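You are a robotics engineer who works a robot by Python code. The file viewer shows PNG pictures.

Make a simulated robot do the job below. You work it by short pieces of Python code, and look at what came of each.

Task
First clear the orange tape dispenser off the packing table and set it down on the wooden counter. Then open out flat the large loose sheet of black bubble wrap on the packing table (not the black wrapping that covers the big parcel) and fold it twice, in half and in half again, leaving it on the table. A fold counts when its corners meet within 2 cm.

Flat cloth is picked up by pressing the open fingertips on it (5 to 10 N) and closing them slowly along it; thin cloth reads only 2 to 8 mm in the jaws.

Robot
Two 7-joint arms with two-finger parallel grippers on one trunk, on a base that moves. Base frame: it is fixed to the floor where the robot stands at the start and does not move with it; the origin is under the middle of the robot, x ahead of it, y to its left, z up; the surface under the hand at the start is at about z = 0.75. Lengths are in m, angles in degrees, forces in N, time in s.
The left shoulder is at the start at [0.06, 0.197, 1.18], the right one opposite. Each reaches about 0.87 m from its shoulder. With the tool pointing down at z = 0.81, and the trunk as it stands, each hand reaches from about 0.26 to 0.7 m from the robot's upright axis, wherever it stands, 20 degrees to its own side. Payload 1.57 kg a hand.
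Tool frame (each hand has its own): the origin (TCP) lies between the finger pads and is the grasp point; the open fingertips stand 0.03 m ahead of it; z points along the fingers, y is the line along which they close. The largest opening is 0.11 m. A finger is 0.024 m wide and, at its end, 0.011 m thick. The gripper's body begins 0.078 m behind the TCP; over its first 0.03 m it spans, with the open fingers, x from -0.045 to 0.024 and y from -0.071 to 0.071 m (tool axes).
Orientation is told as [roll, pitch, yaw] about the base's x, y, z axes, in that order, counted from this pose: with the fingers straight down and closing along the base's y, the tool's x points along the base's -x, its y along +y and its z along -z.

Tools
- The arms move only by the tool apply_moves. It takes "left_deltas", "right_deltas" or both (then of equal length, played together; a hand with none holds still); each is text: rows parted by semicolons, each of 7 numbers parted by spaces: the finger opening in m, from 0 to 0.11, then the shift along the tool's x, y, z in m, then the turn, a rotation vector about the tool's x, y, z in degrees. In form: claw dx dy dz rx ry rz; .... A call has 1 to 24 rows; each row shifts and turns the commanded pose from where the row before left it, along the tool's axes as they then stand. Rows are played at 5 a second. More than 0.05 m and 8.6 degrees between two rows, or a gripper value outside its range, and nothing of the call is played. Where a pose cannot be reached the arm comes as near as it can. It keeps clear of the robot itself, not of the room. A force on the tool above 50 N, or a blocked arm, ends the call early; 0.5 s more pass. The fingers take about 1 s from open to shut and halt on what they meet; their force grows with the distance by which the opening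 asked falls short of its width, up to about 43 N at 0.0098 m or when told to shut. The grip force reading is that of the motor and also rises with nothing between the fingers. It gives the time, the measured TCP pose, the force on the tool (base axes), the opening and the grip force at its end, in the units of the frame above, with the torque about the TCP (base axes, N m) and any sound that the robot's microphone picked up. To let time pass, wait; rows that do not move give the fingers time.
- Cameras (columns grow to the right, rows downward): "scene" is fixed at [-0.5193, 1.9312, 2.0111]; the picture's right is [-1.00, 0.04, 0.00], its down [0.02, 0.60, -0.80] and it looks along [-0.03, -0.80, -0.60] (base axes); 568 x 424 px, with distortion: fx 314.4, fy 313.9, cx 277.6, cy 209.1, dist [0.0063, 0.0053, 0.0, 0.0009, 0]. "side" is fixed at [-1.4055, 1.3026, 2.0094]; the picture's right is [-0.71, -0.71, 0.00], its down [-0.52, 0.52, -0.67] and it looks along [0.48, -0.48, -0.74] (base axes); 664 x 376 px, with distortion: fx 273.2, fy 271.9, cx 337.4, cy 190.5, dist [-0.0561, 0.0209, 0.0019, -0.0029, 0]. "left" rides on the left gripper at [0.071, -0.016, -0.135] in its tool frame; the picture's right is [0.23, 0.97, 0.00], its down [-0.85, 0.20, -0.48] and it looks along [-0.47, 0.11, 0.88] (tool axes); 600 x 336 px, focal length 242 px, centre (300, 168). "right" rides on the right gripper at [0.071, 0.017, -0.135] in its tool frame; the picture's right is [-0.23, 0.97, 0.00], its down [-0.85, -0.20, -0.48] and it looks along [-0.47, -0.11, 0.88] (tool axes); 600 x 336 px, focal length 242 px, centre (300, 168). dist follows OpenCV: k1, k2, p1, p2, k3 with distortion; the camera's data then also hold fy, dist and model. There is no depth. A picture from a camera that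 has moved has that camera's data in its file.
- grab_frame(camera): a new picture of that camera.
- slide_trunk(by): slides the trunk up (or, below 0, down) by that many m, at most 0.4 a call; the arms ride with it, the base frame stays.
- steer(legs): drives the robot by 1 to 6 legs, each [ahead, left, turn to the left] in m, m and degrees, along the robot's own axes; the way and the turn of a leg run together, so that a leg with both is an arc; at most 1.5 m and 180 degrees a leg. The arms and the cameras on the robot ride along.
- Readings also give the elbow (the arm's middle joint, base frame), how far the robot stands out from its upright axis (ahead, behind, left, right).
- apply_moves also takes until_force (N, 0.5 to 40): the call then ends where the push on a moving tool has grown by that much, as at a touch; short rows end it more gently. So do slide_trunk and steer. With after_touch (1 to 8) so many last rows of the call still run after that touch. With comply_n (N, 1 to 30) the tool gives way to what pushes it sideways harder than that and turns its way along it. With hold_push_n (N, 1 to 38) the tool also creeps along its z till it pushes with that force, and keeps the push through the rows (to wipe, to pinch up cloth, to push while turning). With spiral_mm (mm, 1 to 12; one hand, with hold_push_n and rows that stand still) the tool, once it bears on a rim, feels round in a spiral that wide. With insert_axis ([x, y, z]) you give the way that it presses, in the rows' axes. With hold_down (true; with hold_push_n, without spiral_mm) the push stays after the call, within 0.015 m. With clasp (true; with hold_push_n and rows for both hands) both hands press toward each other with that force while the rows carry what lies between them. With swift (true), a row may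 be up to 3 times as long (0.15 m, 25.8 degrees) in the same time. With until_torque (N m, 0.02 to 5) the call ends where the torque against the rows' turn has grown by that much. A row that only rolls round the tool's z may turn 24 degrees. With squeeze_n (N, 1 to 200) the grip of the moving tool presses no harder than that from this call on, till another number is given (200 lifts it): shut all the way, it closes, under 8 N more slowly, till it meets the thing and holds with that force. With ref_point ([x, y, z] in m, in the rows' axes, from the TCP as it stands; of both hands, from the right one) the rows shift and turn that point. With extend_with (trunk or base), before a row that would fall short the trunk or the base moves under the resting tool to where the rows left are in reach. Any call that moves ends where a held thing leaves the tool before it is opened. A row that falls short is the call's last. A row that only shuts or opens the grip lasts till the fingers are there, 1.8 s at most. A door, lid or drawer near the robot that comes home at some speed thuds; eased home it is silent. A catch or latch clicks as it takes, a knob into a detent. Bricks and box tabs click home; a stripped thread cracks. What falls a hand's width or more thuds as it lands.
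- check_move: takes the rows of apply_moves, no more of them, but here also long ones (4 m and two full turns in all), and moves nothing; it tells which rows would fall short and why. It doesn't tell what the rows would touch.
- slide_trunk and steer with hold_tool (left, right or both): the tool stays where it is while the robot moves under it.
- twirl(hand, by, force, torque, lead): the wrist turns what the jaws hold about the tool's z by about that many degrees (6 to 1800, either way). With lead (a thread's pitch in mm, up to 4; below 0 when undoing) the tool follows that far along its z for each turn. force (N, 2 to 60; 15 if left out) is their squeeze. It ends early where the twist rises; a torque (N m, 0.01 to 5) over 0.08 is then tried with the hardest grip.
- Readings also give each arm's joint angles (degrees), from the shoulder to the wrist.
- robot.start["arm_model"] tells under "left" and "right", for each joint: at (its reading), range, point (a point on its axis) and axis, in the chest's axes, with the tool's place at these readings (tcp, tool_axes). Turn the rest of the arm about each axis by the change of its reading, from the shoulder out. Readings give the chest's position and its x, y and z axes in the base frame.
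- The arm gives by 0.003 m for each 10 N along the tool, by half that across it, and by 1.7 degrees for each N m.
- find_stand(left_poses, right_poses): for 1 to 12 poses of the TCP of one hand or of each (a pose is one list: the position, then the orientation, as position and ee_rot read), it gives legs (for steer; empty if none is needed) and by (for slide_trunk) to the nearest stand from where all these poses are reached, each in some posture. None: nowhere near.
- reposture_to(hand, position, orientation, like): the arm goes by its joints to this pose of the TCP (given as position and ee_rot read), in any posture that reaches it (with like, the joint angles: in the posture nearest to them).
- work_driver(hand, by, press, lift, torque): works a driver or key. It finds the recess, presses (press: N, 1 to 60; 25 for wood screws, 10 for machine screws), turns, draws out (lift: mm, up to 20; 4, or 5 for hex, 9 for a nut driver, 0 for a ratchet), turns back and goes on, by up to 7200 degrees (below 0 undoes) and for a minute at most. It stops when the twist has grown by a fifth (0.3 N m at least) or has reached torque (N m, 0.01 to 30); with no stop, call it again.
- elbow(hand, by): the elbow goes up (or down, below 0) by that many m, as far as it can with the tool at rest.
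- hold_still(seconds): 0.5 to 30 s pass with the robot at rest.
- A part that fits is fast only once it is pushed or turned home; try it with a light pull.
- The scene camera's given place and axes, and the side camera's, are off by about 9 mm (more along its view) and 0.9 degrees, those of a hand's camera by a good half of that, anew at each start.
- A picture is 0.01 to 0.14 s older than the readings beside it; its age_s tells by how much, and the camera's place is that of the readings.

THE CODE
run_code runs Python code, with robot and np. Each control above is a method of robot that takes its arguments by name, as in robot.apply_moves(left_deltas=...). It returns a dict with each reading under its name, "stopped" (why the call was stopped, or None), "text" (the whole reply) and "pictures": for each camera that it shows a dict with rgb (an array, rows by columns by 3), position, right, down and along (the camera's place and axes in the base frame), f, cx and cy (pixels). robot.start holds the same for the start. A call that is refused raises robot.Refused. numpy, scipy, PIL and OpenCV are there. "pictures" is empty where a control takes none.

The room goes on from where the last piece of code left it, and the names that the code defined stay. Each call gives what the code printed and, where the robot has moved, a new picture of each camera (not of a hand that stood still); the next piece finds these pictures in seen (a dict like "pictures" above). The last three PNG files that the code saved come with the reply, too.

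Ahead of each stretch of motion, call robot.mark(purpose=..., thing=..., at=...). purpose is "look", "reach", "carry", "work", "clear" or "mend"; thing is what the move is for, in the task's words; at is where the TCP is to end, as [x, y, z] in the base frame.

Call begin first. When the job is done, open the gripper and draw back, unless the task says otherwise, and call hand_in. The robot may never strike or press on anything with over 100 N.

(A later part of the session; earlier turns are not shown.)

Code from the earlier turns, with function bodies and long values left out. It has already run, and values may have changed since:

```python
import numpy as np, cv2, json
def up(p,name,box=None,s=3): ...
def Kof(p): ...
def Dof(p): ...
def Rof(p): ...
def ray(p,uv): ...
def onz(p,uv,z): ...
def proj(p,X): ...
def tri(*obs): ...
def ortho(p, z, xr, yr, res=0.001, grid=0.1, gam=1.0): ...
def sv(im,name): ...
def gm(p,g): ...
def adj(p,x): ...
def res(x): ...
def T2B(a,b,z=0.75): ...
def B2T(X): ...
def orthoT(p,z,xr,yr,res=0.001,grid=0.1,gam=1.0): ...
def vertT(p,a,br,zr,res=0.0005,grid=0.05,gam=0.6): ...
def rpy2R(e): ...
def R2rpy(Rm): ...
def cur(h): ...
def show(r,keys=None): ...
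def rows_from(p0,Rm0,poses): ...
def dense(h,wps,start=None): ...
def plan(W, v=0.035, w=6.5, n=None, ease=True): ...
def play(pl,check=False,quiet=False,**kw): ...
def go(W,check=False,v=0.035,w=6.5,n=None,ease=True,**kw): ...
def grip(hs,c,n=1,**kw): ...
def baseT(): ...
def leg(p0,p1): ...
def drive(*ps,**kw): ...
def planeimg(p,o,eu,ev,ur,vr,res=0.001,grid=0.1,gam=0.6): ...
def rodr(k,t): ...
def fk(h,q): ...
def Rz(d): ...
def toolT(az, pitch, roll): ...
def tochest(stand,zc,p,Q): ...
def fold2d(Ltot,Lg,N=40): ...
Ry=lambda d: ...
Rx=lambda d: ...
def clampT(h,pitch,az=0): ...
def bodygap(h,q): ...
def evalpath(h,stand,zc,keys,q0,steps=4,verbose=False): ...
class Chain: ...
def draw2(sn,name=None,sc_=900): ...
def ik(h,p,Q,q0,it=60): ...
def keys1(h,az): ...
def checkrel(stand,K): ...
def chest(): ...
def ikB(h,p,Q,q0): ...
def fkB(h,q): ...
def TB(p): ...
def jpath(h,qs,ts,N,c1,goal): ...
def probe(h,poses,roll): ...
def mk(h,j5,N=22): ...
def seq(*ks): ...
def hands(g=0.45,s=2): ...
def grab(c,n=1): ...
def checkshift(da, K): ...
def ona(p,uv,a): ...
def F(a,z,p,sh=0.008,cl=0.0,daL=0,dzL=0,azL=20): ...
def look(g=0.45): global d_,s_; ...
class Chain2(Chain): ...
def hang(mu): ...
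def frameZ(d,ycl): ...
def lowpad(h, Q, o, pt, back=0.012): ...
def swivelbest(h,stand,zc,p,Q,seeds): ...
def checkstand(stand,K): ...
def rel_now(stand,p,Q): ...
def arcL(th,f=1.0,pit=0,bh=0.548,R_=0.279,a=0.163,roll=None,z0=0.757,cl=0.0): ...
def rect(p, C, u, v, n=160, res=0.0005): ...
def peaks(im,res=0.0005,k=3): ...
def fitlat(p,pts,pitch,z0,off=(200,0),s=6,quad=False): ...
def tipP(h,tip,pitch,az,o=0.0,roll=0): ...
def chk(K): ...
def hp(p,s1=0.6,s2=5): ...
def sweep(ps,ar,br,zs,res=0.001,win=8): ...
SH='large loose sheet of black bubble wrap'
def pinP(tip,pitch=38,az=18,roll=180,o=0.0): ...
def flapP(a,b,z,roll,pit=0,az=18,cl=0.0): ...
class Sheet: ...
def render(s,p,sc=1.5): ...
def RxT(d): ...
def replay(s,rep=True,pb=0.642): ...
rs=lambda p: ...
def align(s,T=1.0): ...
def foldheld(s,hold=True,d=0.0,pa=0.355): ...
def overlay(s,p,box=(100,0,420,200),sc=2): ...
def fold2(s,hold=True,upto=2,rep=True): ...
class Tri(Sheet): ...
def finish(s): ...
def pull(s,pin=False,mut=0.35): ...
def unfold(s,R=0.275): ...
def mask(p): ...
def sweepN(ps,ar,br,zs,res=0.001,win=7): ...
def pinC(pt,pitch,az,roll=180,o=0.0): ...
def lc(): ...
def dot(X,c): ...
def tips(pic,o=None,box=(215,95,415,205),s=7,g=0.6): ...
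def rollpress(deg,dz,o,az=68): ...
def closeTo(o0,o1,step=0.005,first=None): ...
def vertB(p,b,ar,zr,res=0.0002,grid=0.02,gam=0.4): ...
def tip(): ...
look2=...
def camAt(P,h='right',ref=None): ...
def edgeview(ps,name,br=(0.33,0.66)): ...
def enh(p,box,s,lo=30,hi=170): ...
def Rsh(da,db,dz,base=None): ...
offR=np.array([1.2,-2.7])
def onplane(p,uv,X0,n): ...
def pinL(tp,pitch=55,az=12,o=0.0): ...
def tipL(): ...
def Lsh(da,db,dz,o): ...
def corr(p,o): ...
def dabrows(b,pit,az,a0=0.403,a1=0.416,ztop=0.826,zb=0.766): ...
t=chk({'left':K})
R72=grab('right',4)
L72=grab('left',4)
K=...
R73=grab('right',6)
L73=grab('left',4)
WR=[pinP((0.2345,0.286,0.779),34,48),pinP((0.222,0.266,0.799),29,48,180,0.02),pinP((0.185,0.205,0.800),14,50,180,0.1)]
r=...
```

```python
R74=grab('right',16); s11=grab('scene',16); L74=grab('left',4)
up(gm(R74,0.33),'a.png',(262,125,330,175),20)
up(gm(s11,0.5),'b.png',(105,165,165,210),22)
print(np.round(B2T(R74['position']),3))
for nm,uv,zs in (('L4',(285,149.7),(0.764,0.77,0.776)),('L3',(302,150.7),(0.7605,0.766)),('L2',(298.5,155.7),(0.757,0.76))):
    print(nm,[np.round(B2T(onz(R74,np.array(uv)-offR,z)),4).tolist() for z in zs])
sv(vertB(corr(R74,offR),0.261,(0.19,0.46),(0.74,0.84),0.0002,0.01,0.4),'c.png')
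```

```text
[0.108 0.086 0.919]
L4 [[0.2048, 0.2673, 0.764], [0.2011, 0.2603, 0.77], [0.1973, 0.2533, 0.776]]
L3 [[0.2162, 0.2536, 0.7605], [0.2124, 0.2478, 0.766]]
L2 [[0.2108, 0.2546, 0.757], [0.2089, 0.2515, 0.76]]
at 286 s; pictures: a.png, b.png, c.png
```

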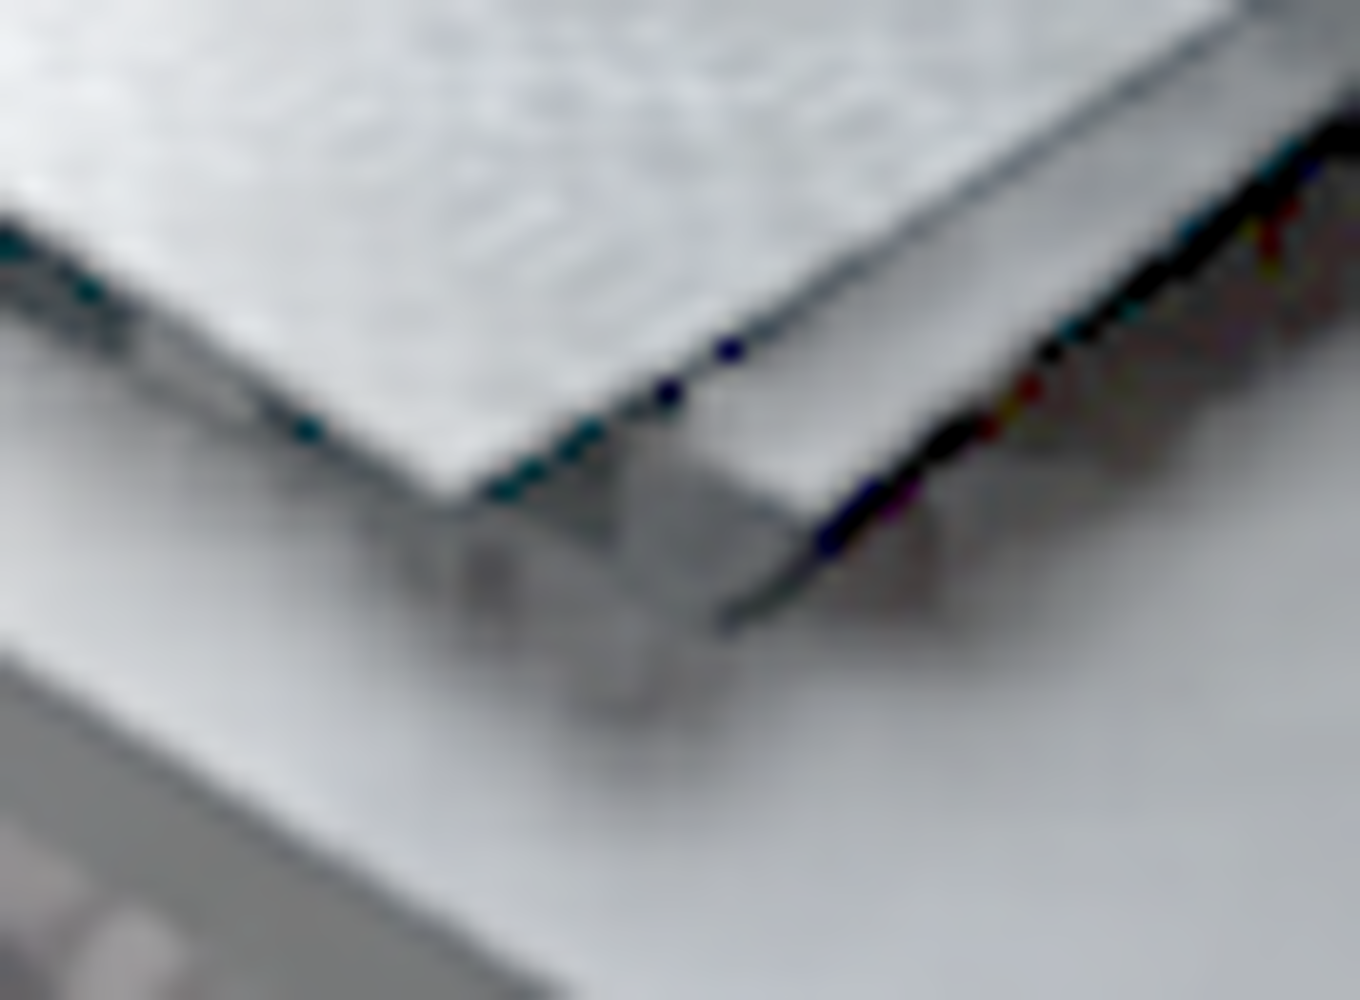

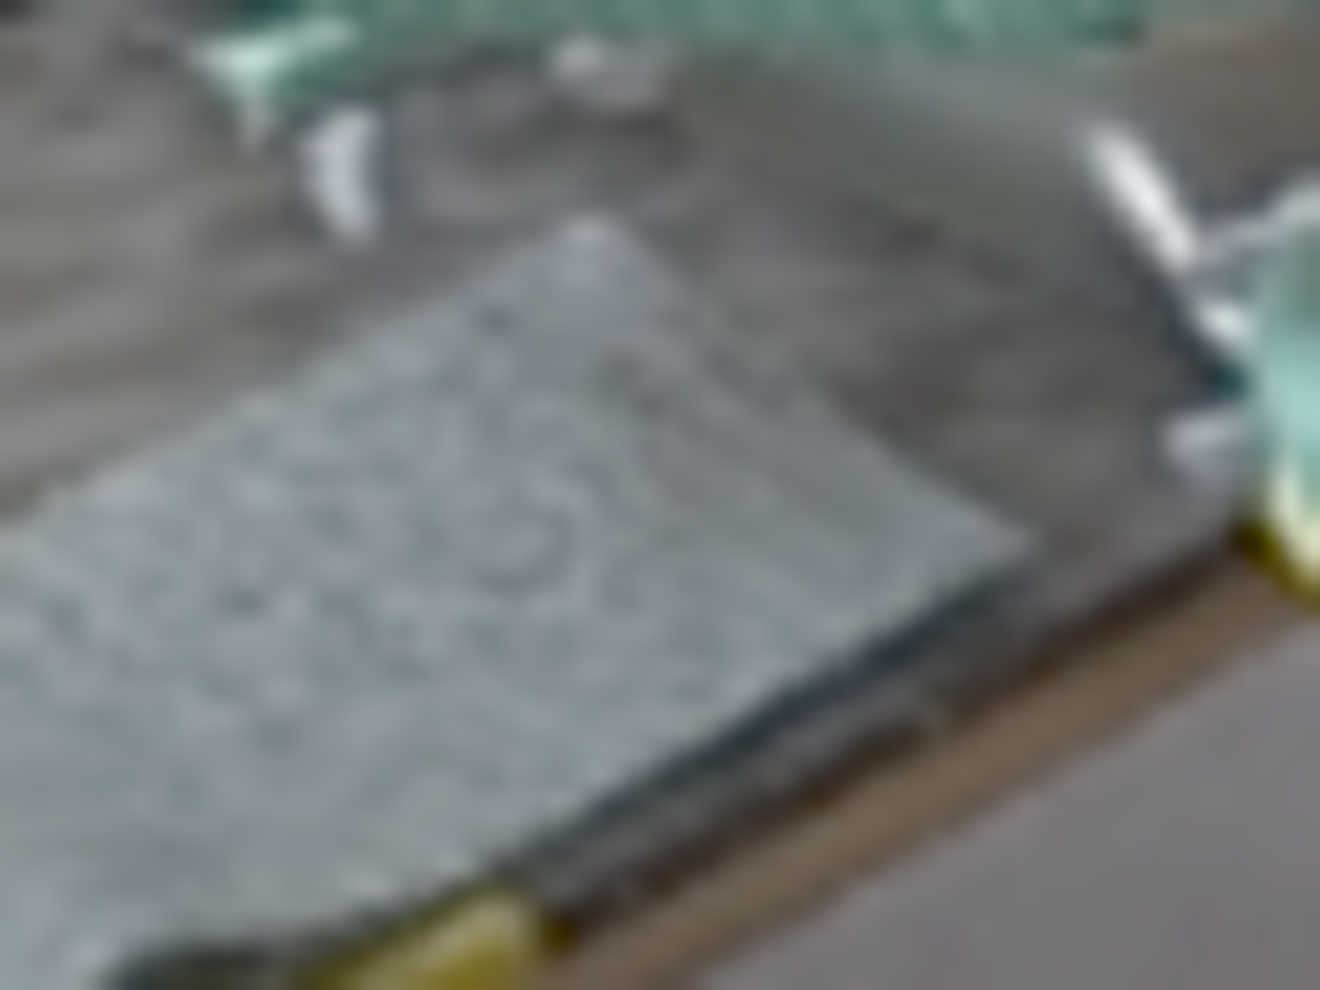

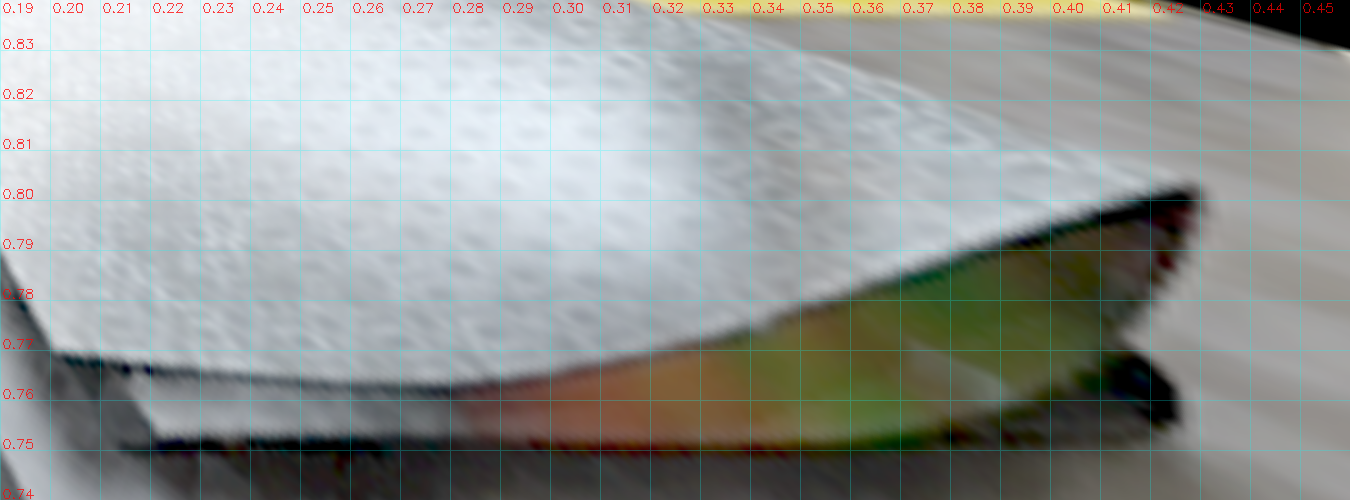

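```python
sv(vertT(corr(R74,offR),0.425,(0.22,0.68),(0.74,0.84),0.0003,0.01,0.5),'a.png')
Lc=corr(L74,(-6,7))
sv(vertT(Lc,0.425,(0.22,0.68),(0.74,0.84),0.0003,0.01,0.5),'b.png')
sv(vertT(corr(R74,offR),0.203,(0.22,0.68),(0.74,0.81),0.0003,0.01,0.4),'c.png')
up(gm(L74,0.5),'d.png',None,2)
for uv in ((213,93),(214,94),(212,92)):
    X,e=tri((corr(R74,offR),(407.3,32)),(Lc,uv)); print(np.round(B2T(X),4),np.round(e,4))
```

```text
[0.4186 0.2581 0.8037] [0.0032 0.0032]
[0.4198 0.2587 0.8033] [0.003 0.003]
[0.4173 0.2575 0.8041] [0.0033 0.0033]
at 286 s; pictures: b.png, c.png, d.png
```

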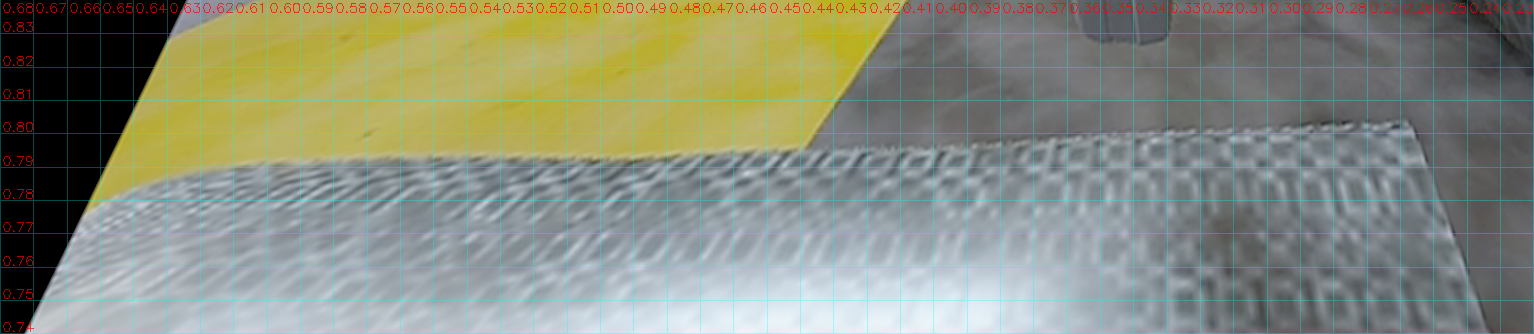

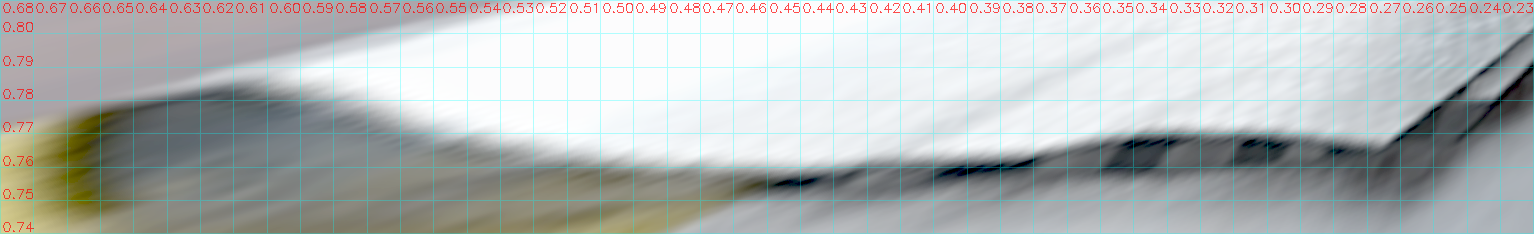

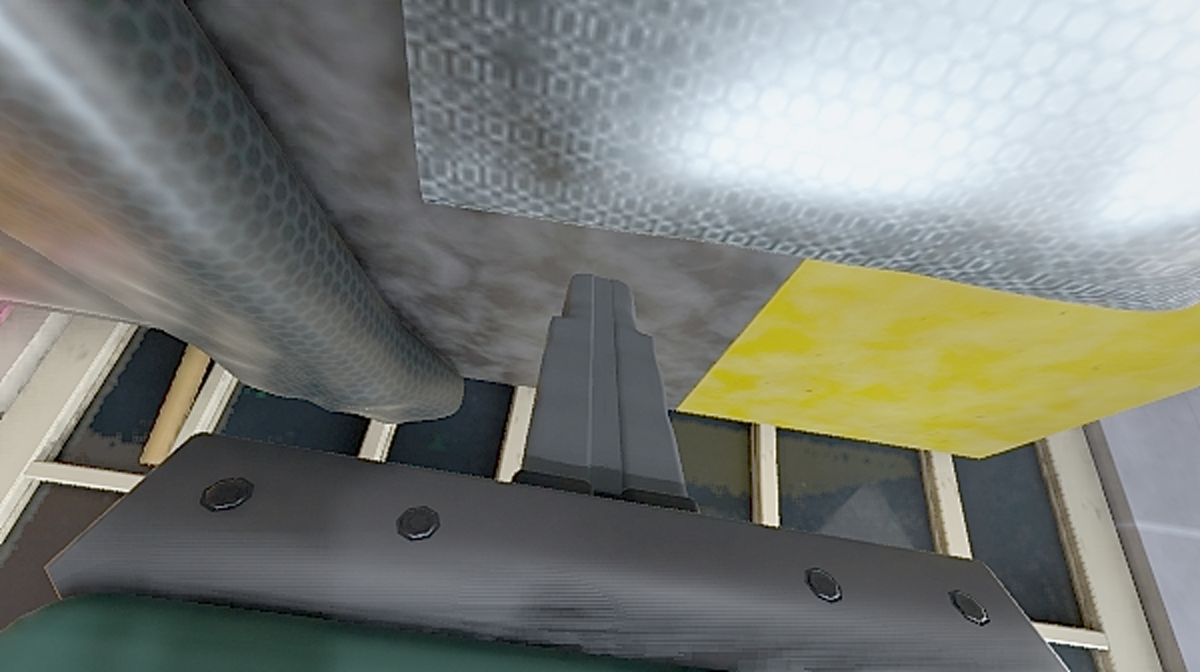

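```python
A=corr(L73,(-6,7)); B=corr(L74,(-6,7))
print(np.round(B2T(A['position']),4),np.round(B2T(B['position']),4))
ga=cv2.cvtColor(A['rgb'],cv2.COLOR_RGB2GRAY); gb=cv2.cvtColor(B['rgb'],cv2.COLOR_RGB2GRAY)
sv(np.vstack([cv2.resize(gm(p,0.5)[0:170,170:600],None,fx=3.4,fy=3.4,interpolation=cv2.INTER_CUBIC) for p in (A,B)]),'a.png')
sv(np.vstack([vertB(corr(p,offR),0.261,(0.19,0.46),(0.74,0.82),0.0002,0.01,0.4) for p in (R72,R73,R74)]),'b.png')
sv(np.vstack([orthoT(corr(p,offR),0.764,(0.18,0.26),(0.24,0.66),0.0003,0.01,0.5) for p in (R72,R73,R74)]),'c.png')
```

```text
[0.2496 0.3303 0.9536] [0.2497 0.3303 0.9522]
at 286 s; pictures: a.png, b.png, c.png
```

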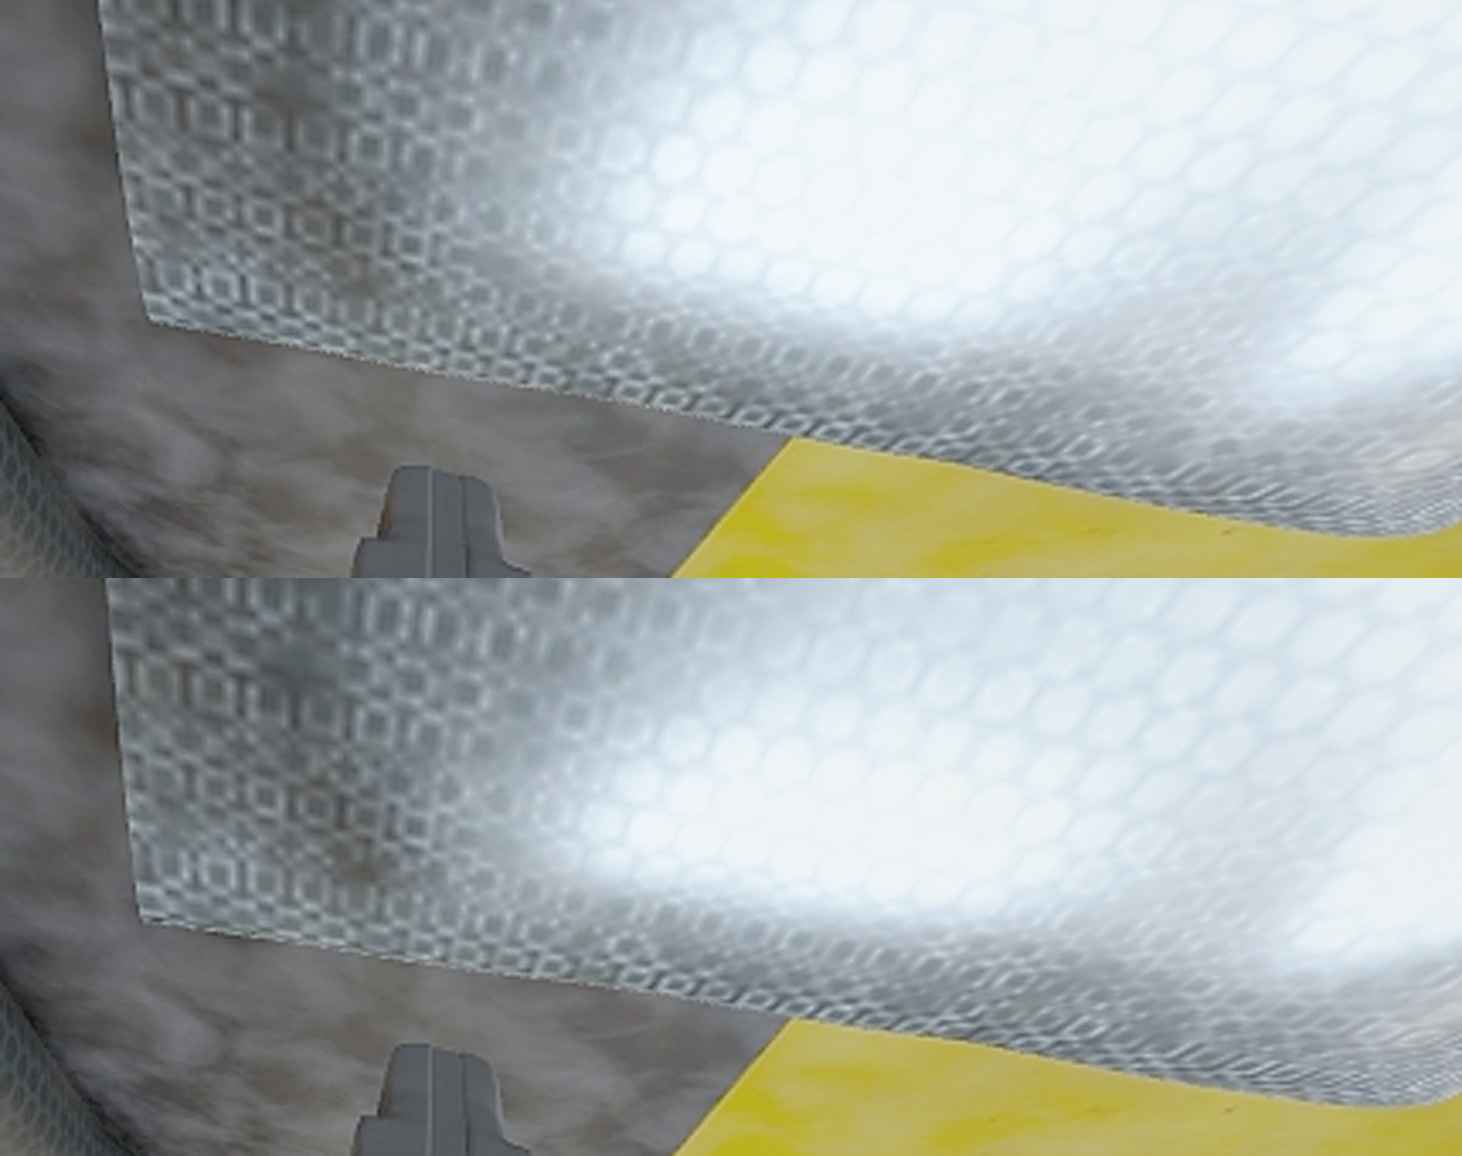

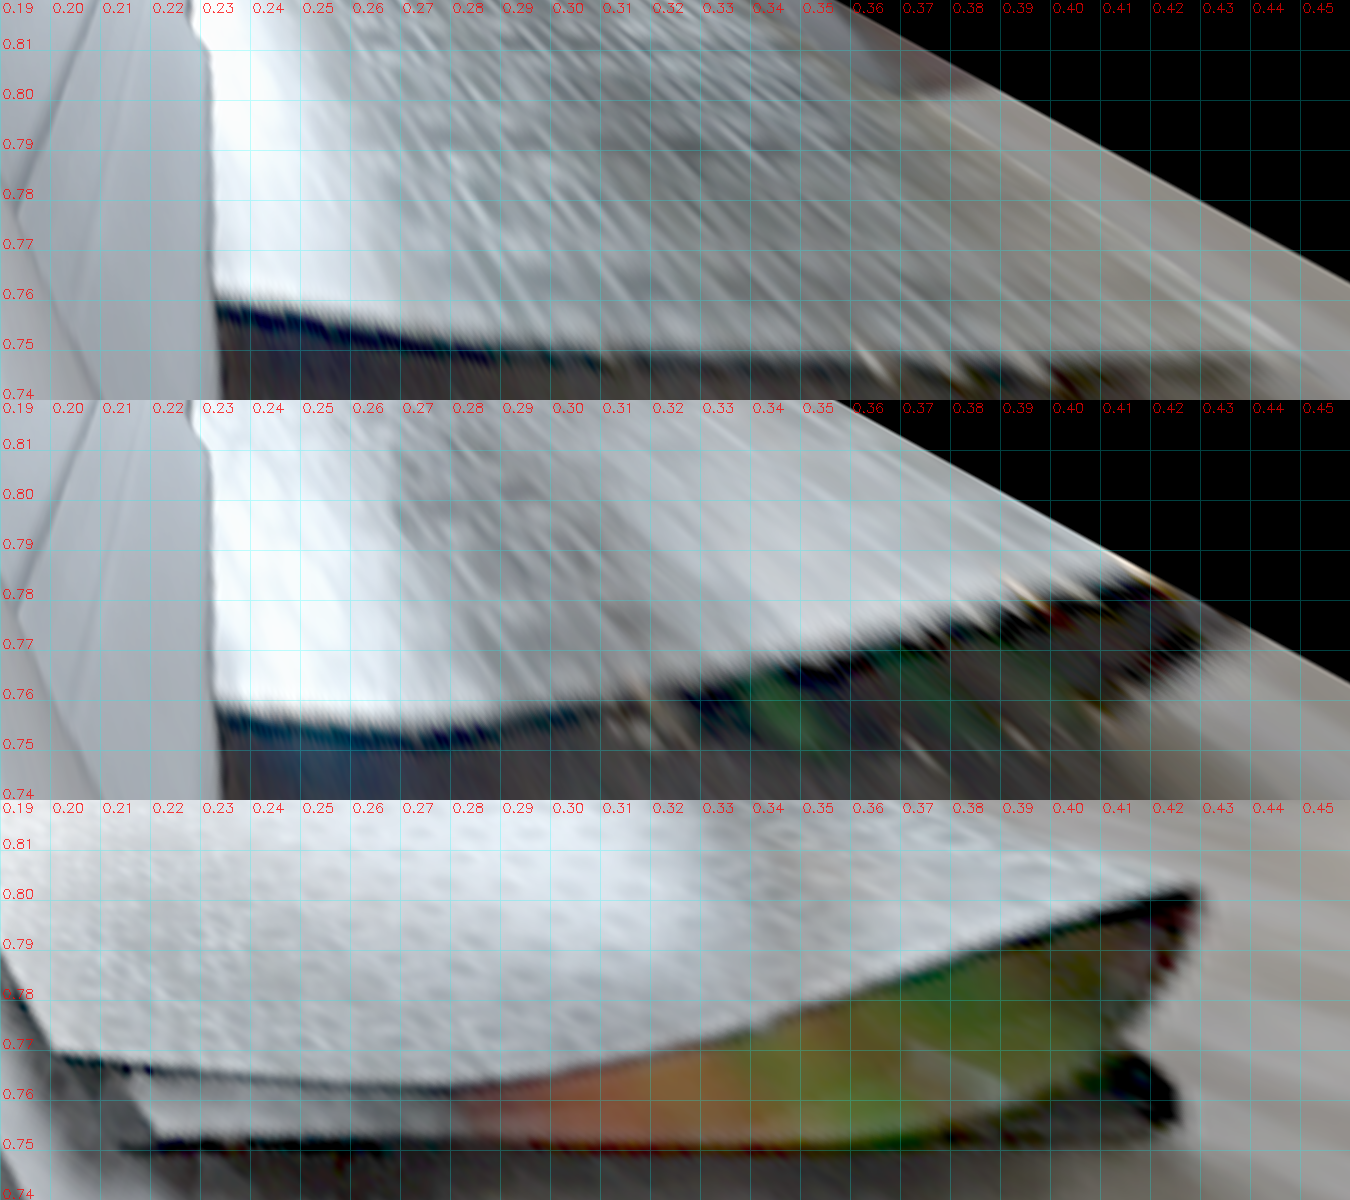

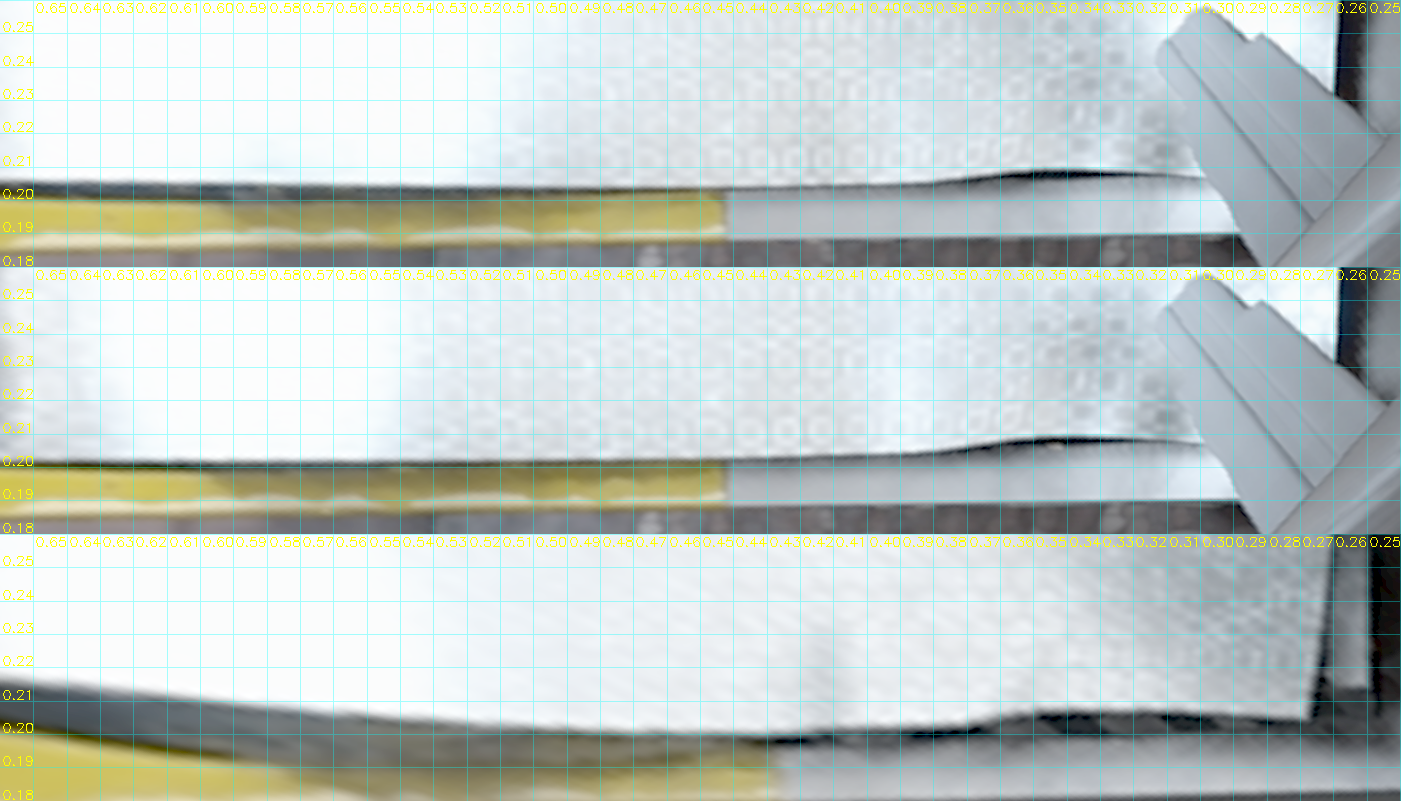

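```python
Rc=corr(R74,offR)
def onb(p,uv,b):
    o,d=ray(p,uv);o=B2T(o);d=B2T(d);return o+d*(b-o[1])/d[1]
s=7; o0=np.array([240,20])
e4=np.array([(315,910),(430,850),(560,765),(680,675),(790,565),(890,445),(990,315),(1080,195),(1135,130),(1172,85)])/s+o0
e3=np.array([(437,915),(560,815),(690,710),(820,615),(940,525),(1020,445),(1075,365),(1120,280),(1155,180),(1174,88)])/s+o0
for b4,b3 in ((0.259,0.252),(0.261,0.251),(0.257,0.2535)):
    P4=np.array([onb(Rc,uv,b) for uv,b in zip(e4,np.linspace(b4,0.258,10))]); P3=np.array([onb(Rc,uv,b) for uv,b in zip(e3,np.linspace(b3,0.258,10))])
    l=lambda P:np.linalg.norm(np.diff(P,axis=0),axis=1).sum()
    print(b4,b3,'len4',round(l(P4),4),'len3',round(l(P3),4),'corner diff',np.round(P4[0]-P3[0],4),round(np.linalg.norm(P4[0]-P3[0]),4))
print(np.round(P4,3)); print(np.round(P3,3))
up(gm(R74,0.36),'a.png',(350,20,420,110),13)
for nm,X in (('L1',(0.209,0.2645,0.7535)),('L2',(0.2147,0.2675,0.757))): print(nm,proj(Rc,T2B(*X)))
```

```text
0.259 0.252 len4 0.2291 len3 0.2275 corner diff [-0.0154  0.007   0.0092] 0.0193
0.261 0.251 len4 0.2284 len3 0.2277 corner diff [-0.0137  0.01    0.0065] 0.0182
0.257 0.2535 len4 0.2299 len3 0.2272 corner diff [-0.0174  0.0035  0.0123] 0.0216
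[[0.199 0.257 0.773]
 [0.221 0.257 0.768]
 [0.249 0.257 0.766]
 [0.278 0.257 0.765]
 [0.307 0.257 0.769]
 [0.336 0.258 0.777]
 [0.366 0.258 0.787]
 [0.393 0.258 0.797]
 [0.411 0.258 0.802]
 [0.423 0.258 0.805]]
[[0.217 0.254 0.76 ]
 [0.244 0.254 0.76 ]
 [0.276 0.254 0.76 ]
 [0.311 0.255 0.758]
 [0.347 0.256 0.757]
 [0.373 0.256 0.76 ]
 [0.391 0.256 0.767]
 [0.407 0.257 0.776]
 [0.418 0.258 0.79 ]
 [0.424 0.258 0.804]]
L1 [[292.0296306  155.76951327]]
L2 [[293.26565925 149.45683483]]
at 286 s; pictures: a.png
```

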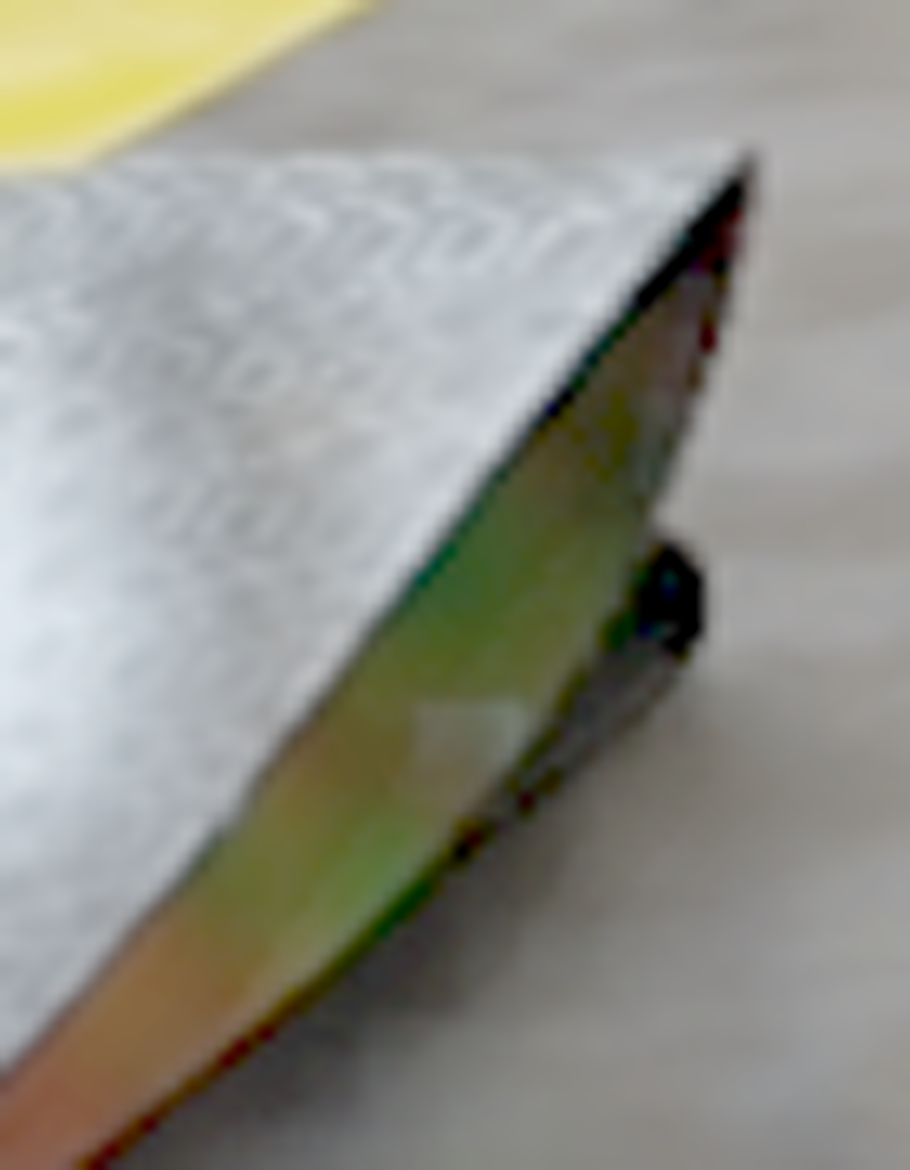

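```python
K=[pinL((0.393,0.322,0.838),53,-5),pinL((0.391,0.306,0.820),50,-6),pinL((0.391,0.302,0.803),48,-7),pinL((0.395,0.302,0.792),48,-7),pinL((0.400,0.302,0.784),48,-7),pinL((0.404,0.302,0.779),48,-7)]
t=chk({'left':K}); print(t)
robot.mark(purpose='mend',thing=SH,at=[float(x) for x in K[-1][0]])
r=play({'left':K})
print(np.round(tipL(),4))
R75=grab('right',10)
def rv(p,name): up(gm(p,0.42),name,(250,20,430,170),8)
rv(R75,'a.png')
sv(np.vstack([vertB(corr(p,offR),0.257,(0.19,0.46),(0.74,0.82),0.0002,0.01,0.4) for p in (R74,R75)]),'b.png')
def cz(ps,name): sv(np.hstack([cv2.resize(gm(p,0.33)[130:170,272:322],None,fx=15,fy=15,interpolation=cv2.INTER_CUBIC) for p in ps]),name)
cz([R74,R75],'c.png')
```

```text
every row is in reach
t 287.3 stopped: None base [-0.1294, 0.2728, -25.4] chest z 1.1783
  left T [0.3925 0.3029 0.8101] rpy [0.0, -41.9, -43.1] F [-0.9, 0.8, -0.4] open 0.0 gf 32.9 q [26.0, 96.1, 64.3, 83.2, 41.7, -39.0, -108.9]
  right T [0.1665 0.1844 0.8159] rpy [-0.4, 76.0, -166.6] F [0.7, 0.1, 0.1] open 0.0995 gf 0.0 q [48.4, 100.2, 28.0, 123.3, -60.0, -59.8, 127.2]
   left joints allow a turn about the tool's z of: [210.0, -80.0]
[0.4035 0.3016 0.7798]
at 287 s; pictures: scene, left, side, a.png, b.png, c.png
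```

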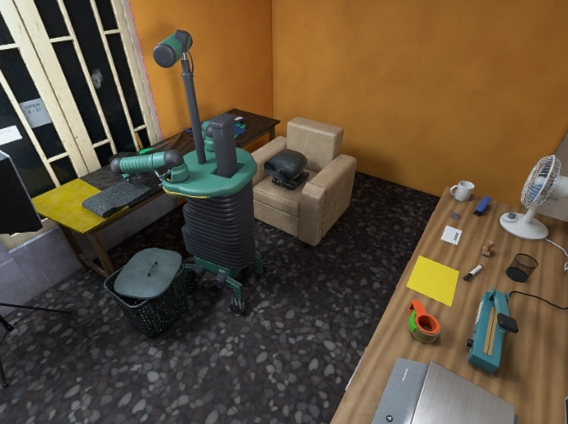

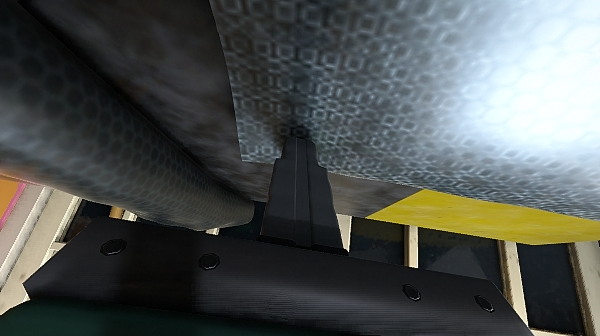

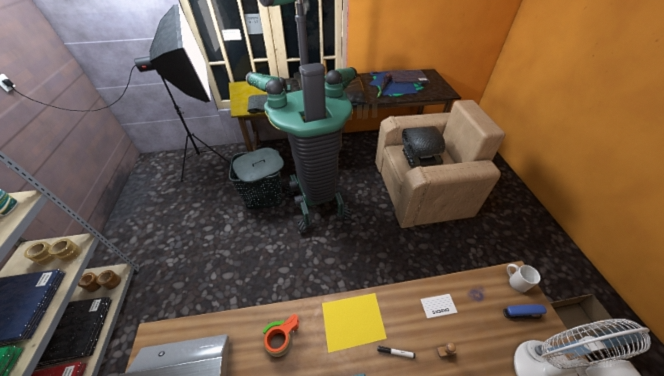

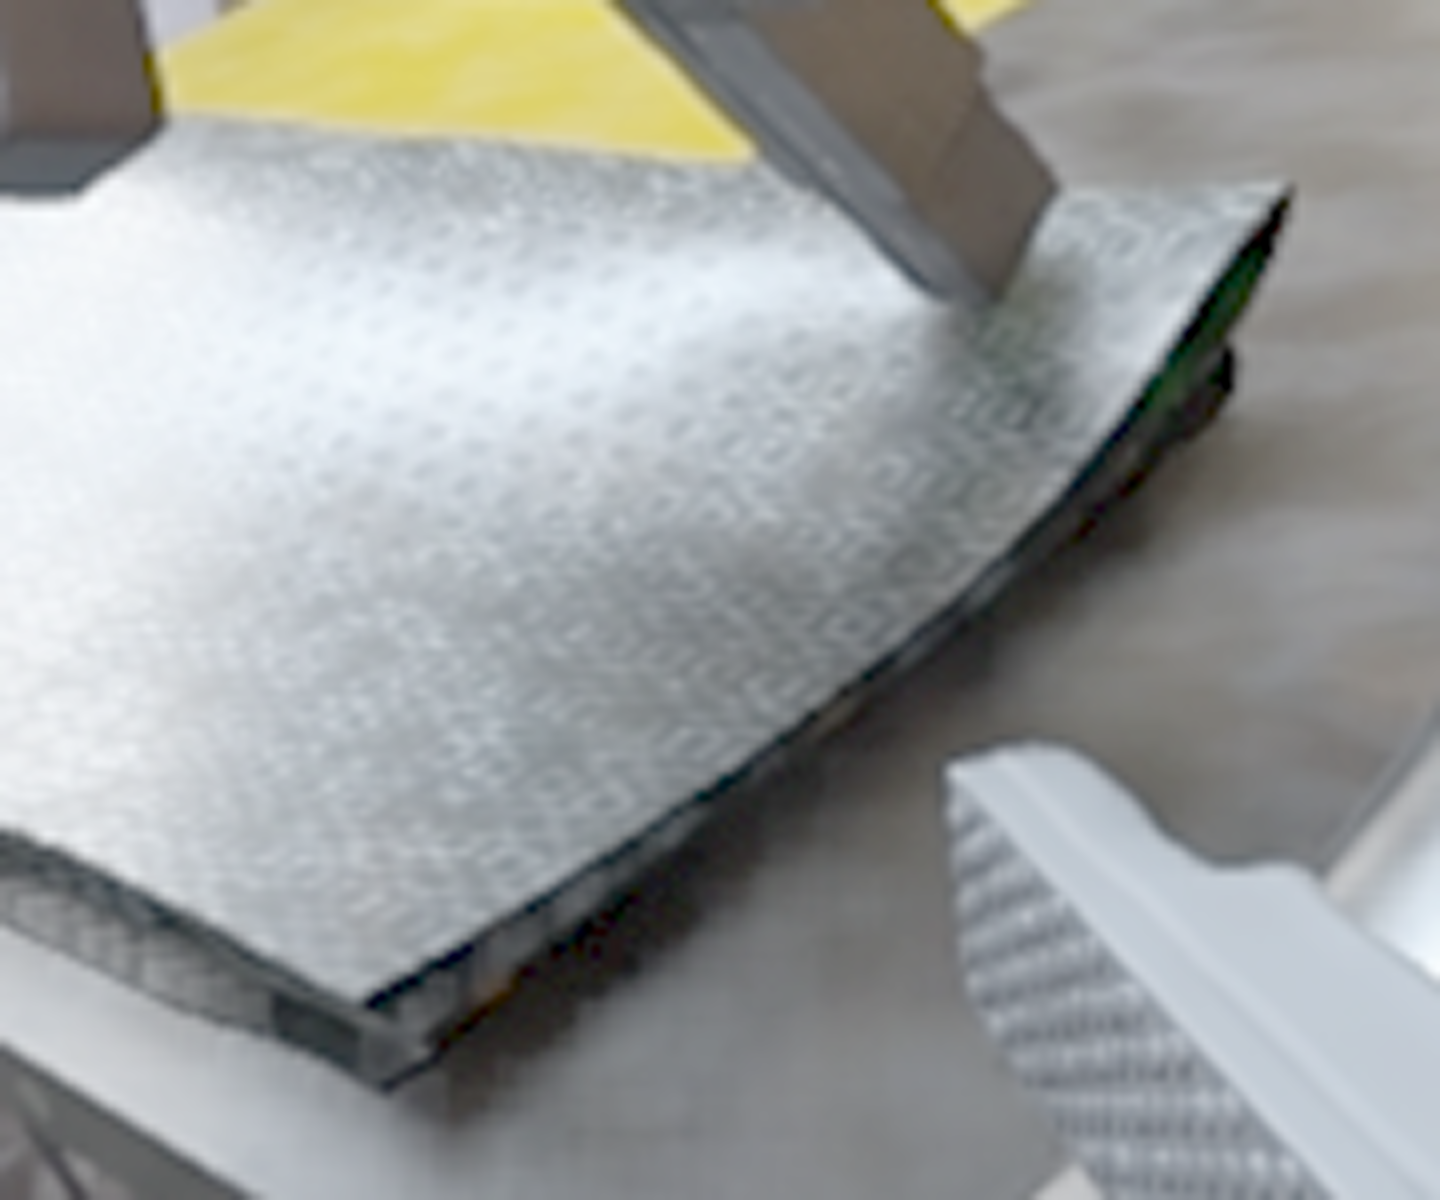

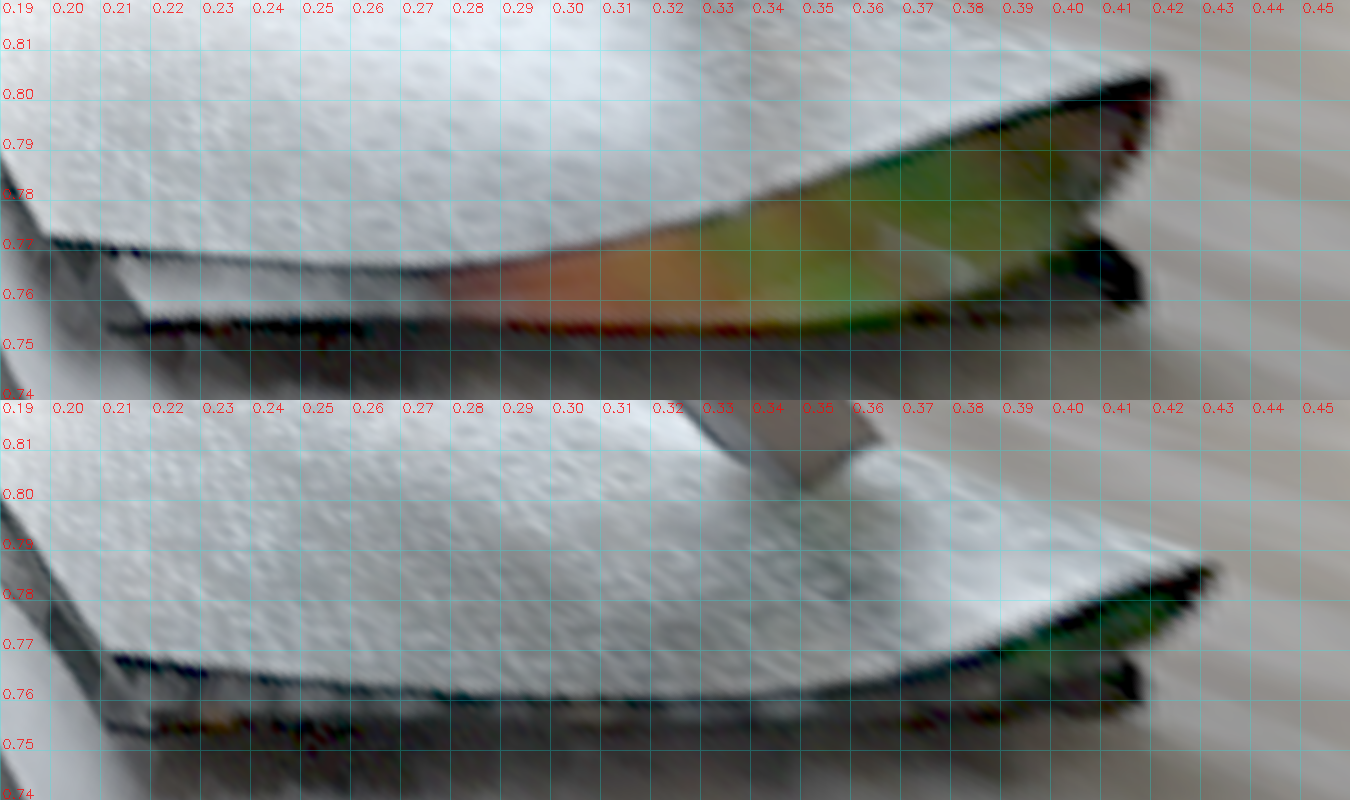

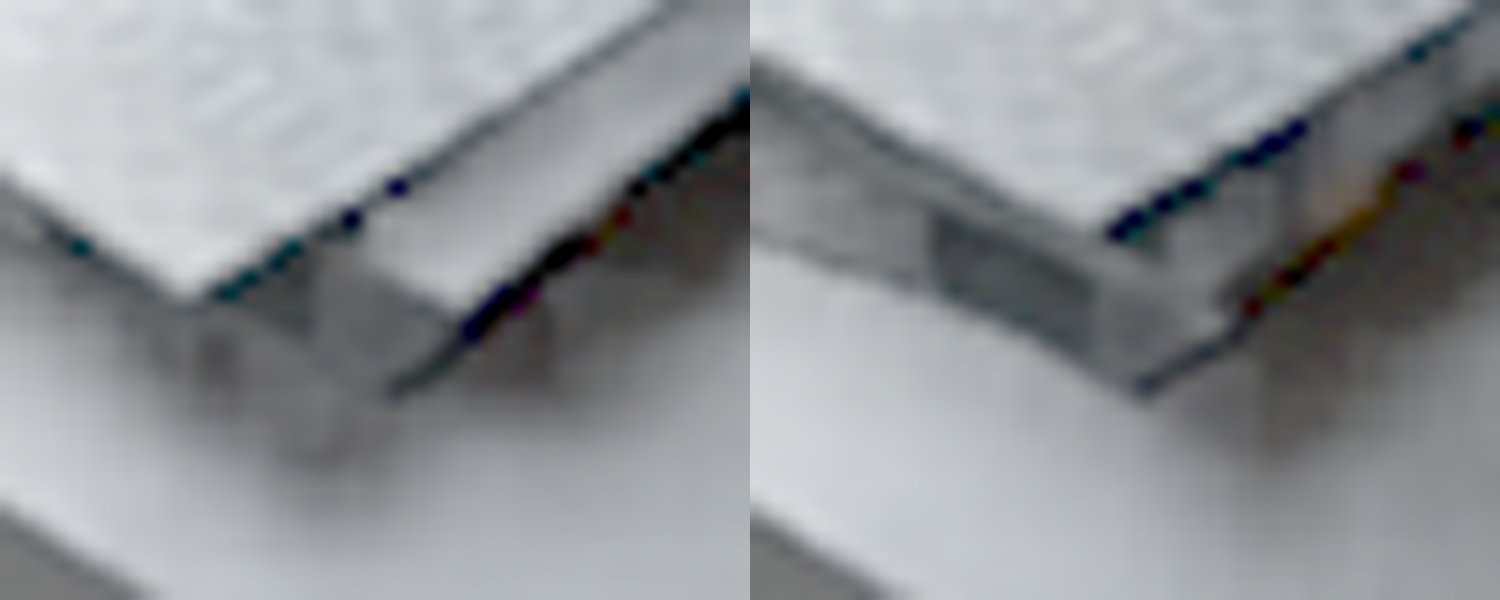

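```python
K=[pinL((0.408,0.302,0.776),48,-7),pinL((0.412,0.302,0.772),48,-7),pinL((0.415,0.302,0.768),48,-7)]
r=play({'left':K})
print(np.round(tipL(),4))
R76=grab('right',10)
rv(R76,'a.png')
sv(np.vstack([vertB(corr(p,offR),0.257,(0.19,0.46),(0.74,0.82),0.0002,0.01,0.4) for p in (R75,R76)]),'b.png')
cz([R75,R76],'c.png')
```

```text
t 288.2 stopped: None base [-0.1294, 0.2728, -25.4] chest z 1.1783
  left T [0.4059 0.3042 0.7976] rpy [0.0, -41.8, -43.6] F [0.6, 0.7, -0.7] open 0.0 gf 33.1 q [23.7, 97.1, 63.3, 78.0, 43.5, -35.9, -111.1]
  right T [0.1664 0.1843 0.8159] rpy [-0.5, 76.0, -166.6] F [1.0, 0.1, 0.5] open 0.0995 gf 0.0 q [48.4, 100.2, 28.0, 123.3, -60.0, -59.8, 127.2]
   left joints allow a turn about the tool's z of: [220.0, -70.0]
[0.4168 0.3028 0.7672]
at 288 s; pictures: scene, left, side, a.png, b.png, c.png
```

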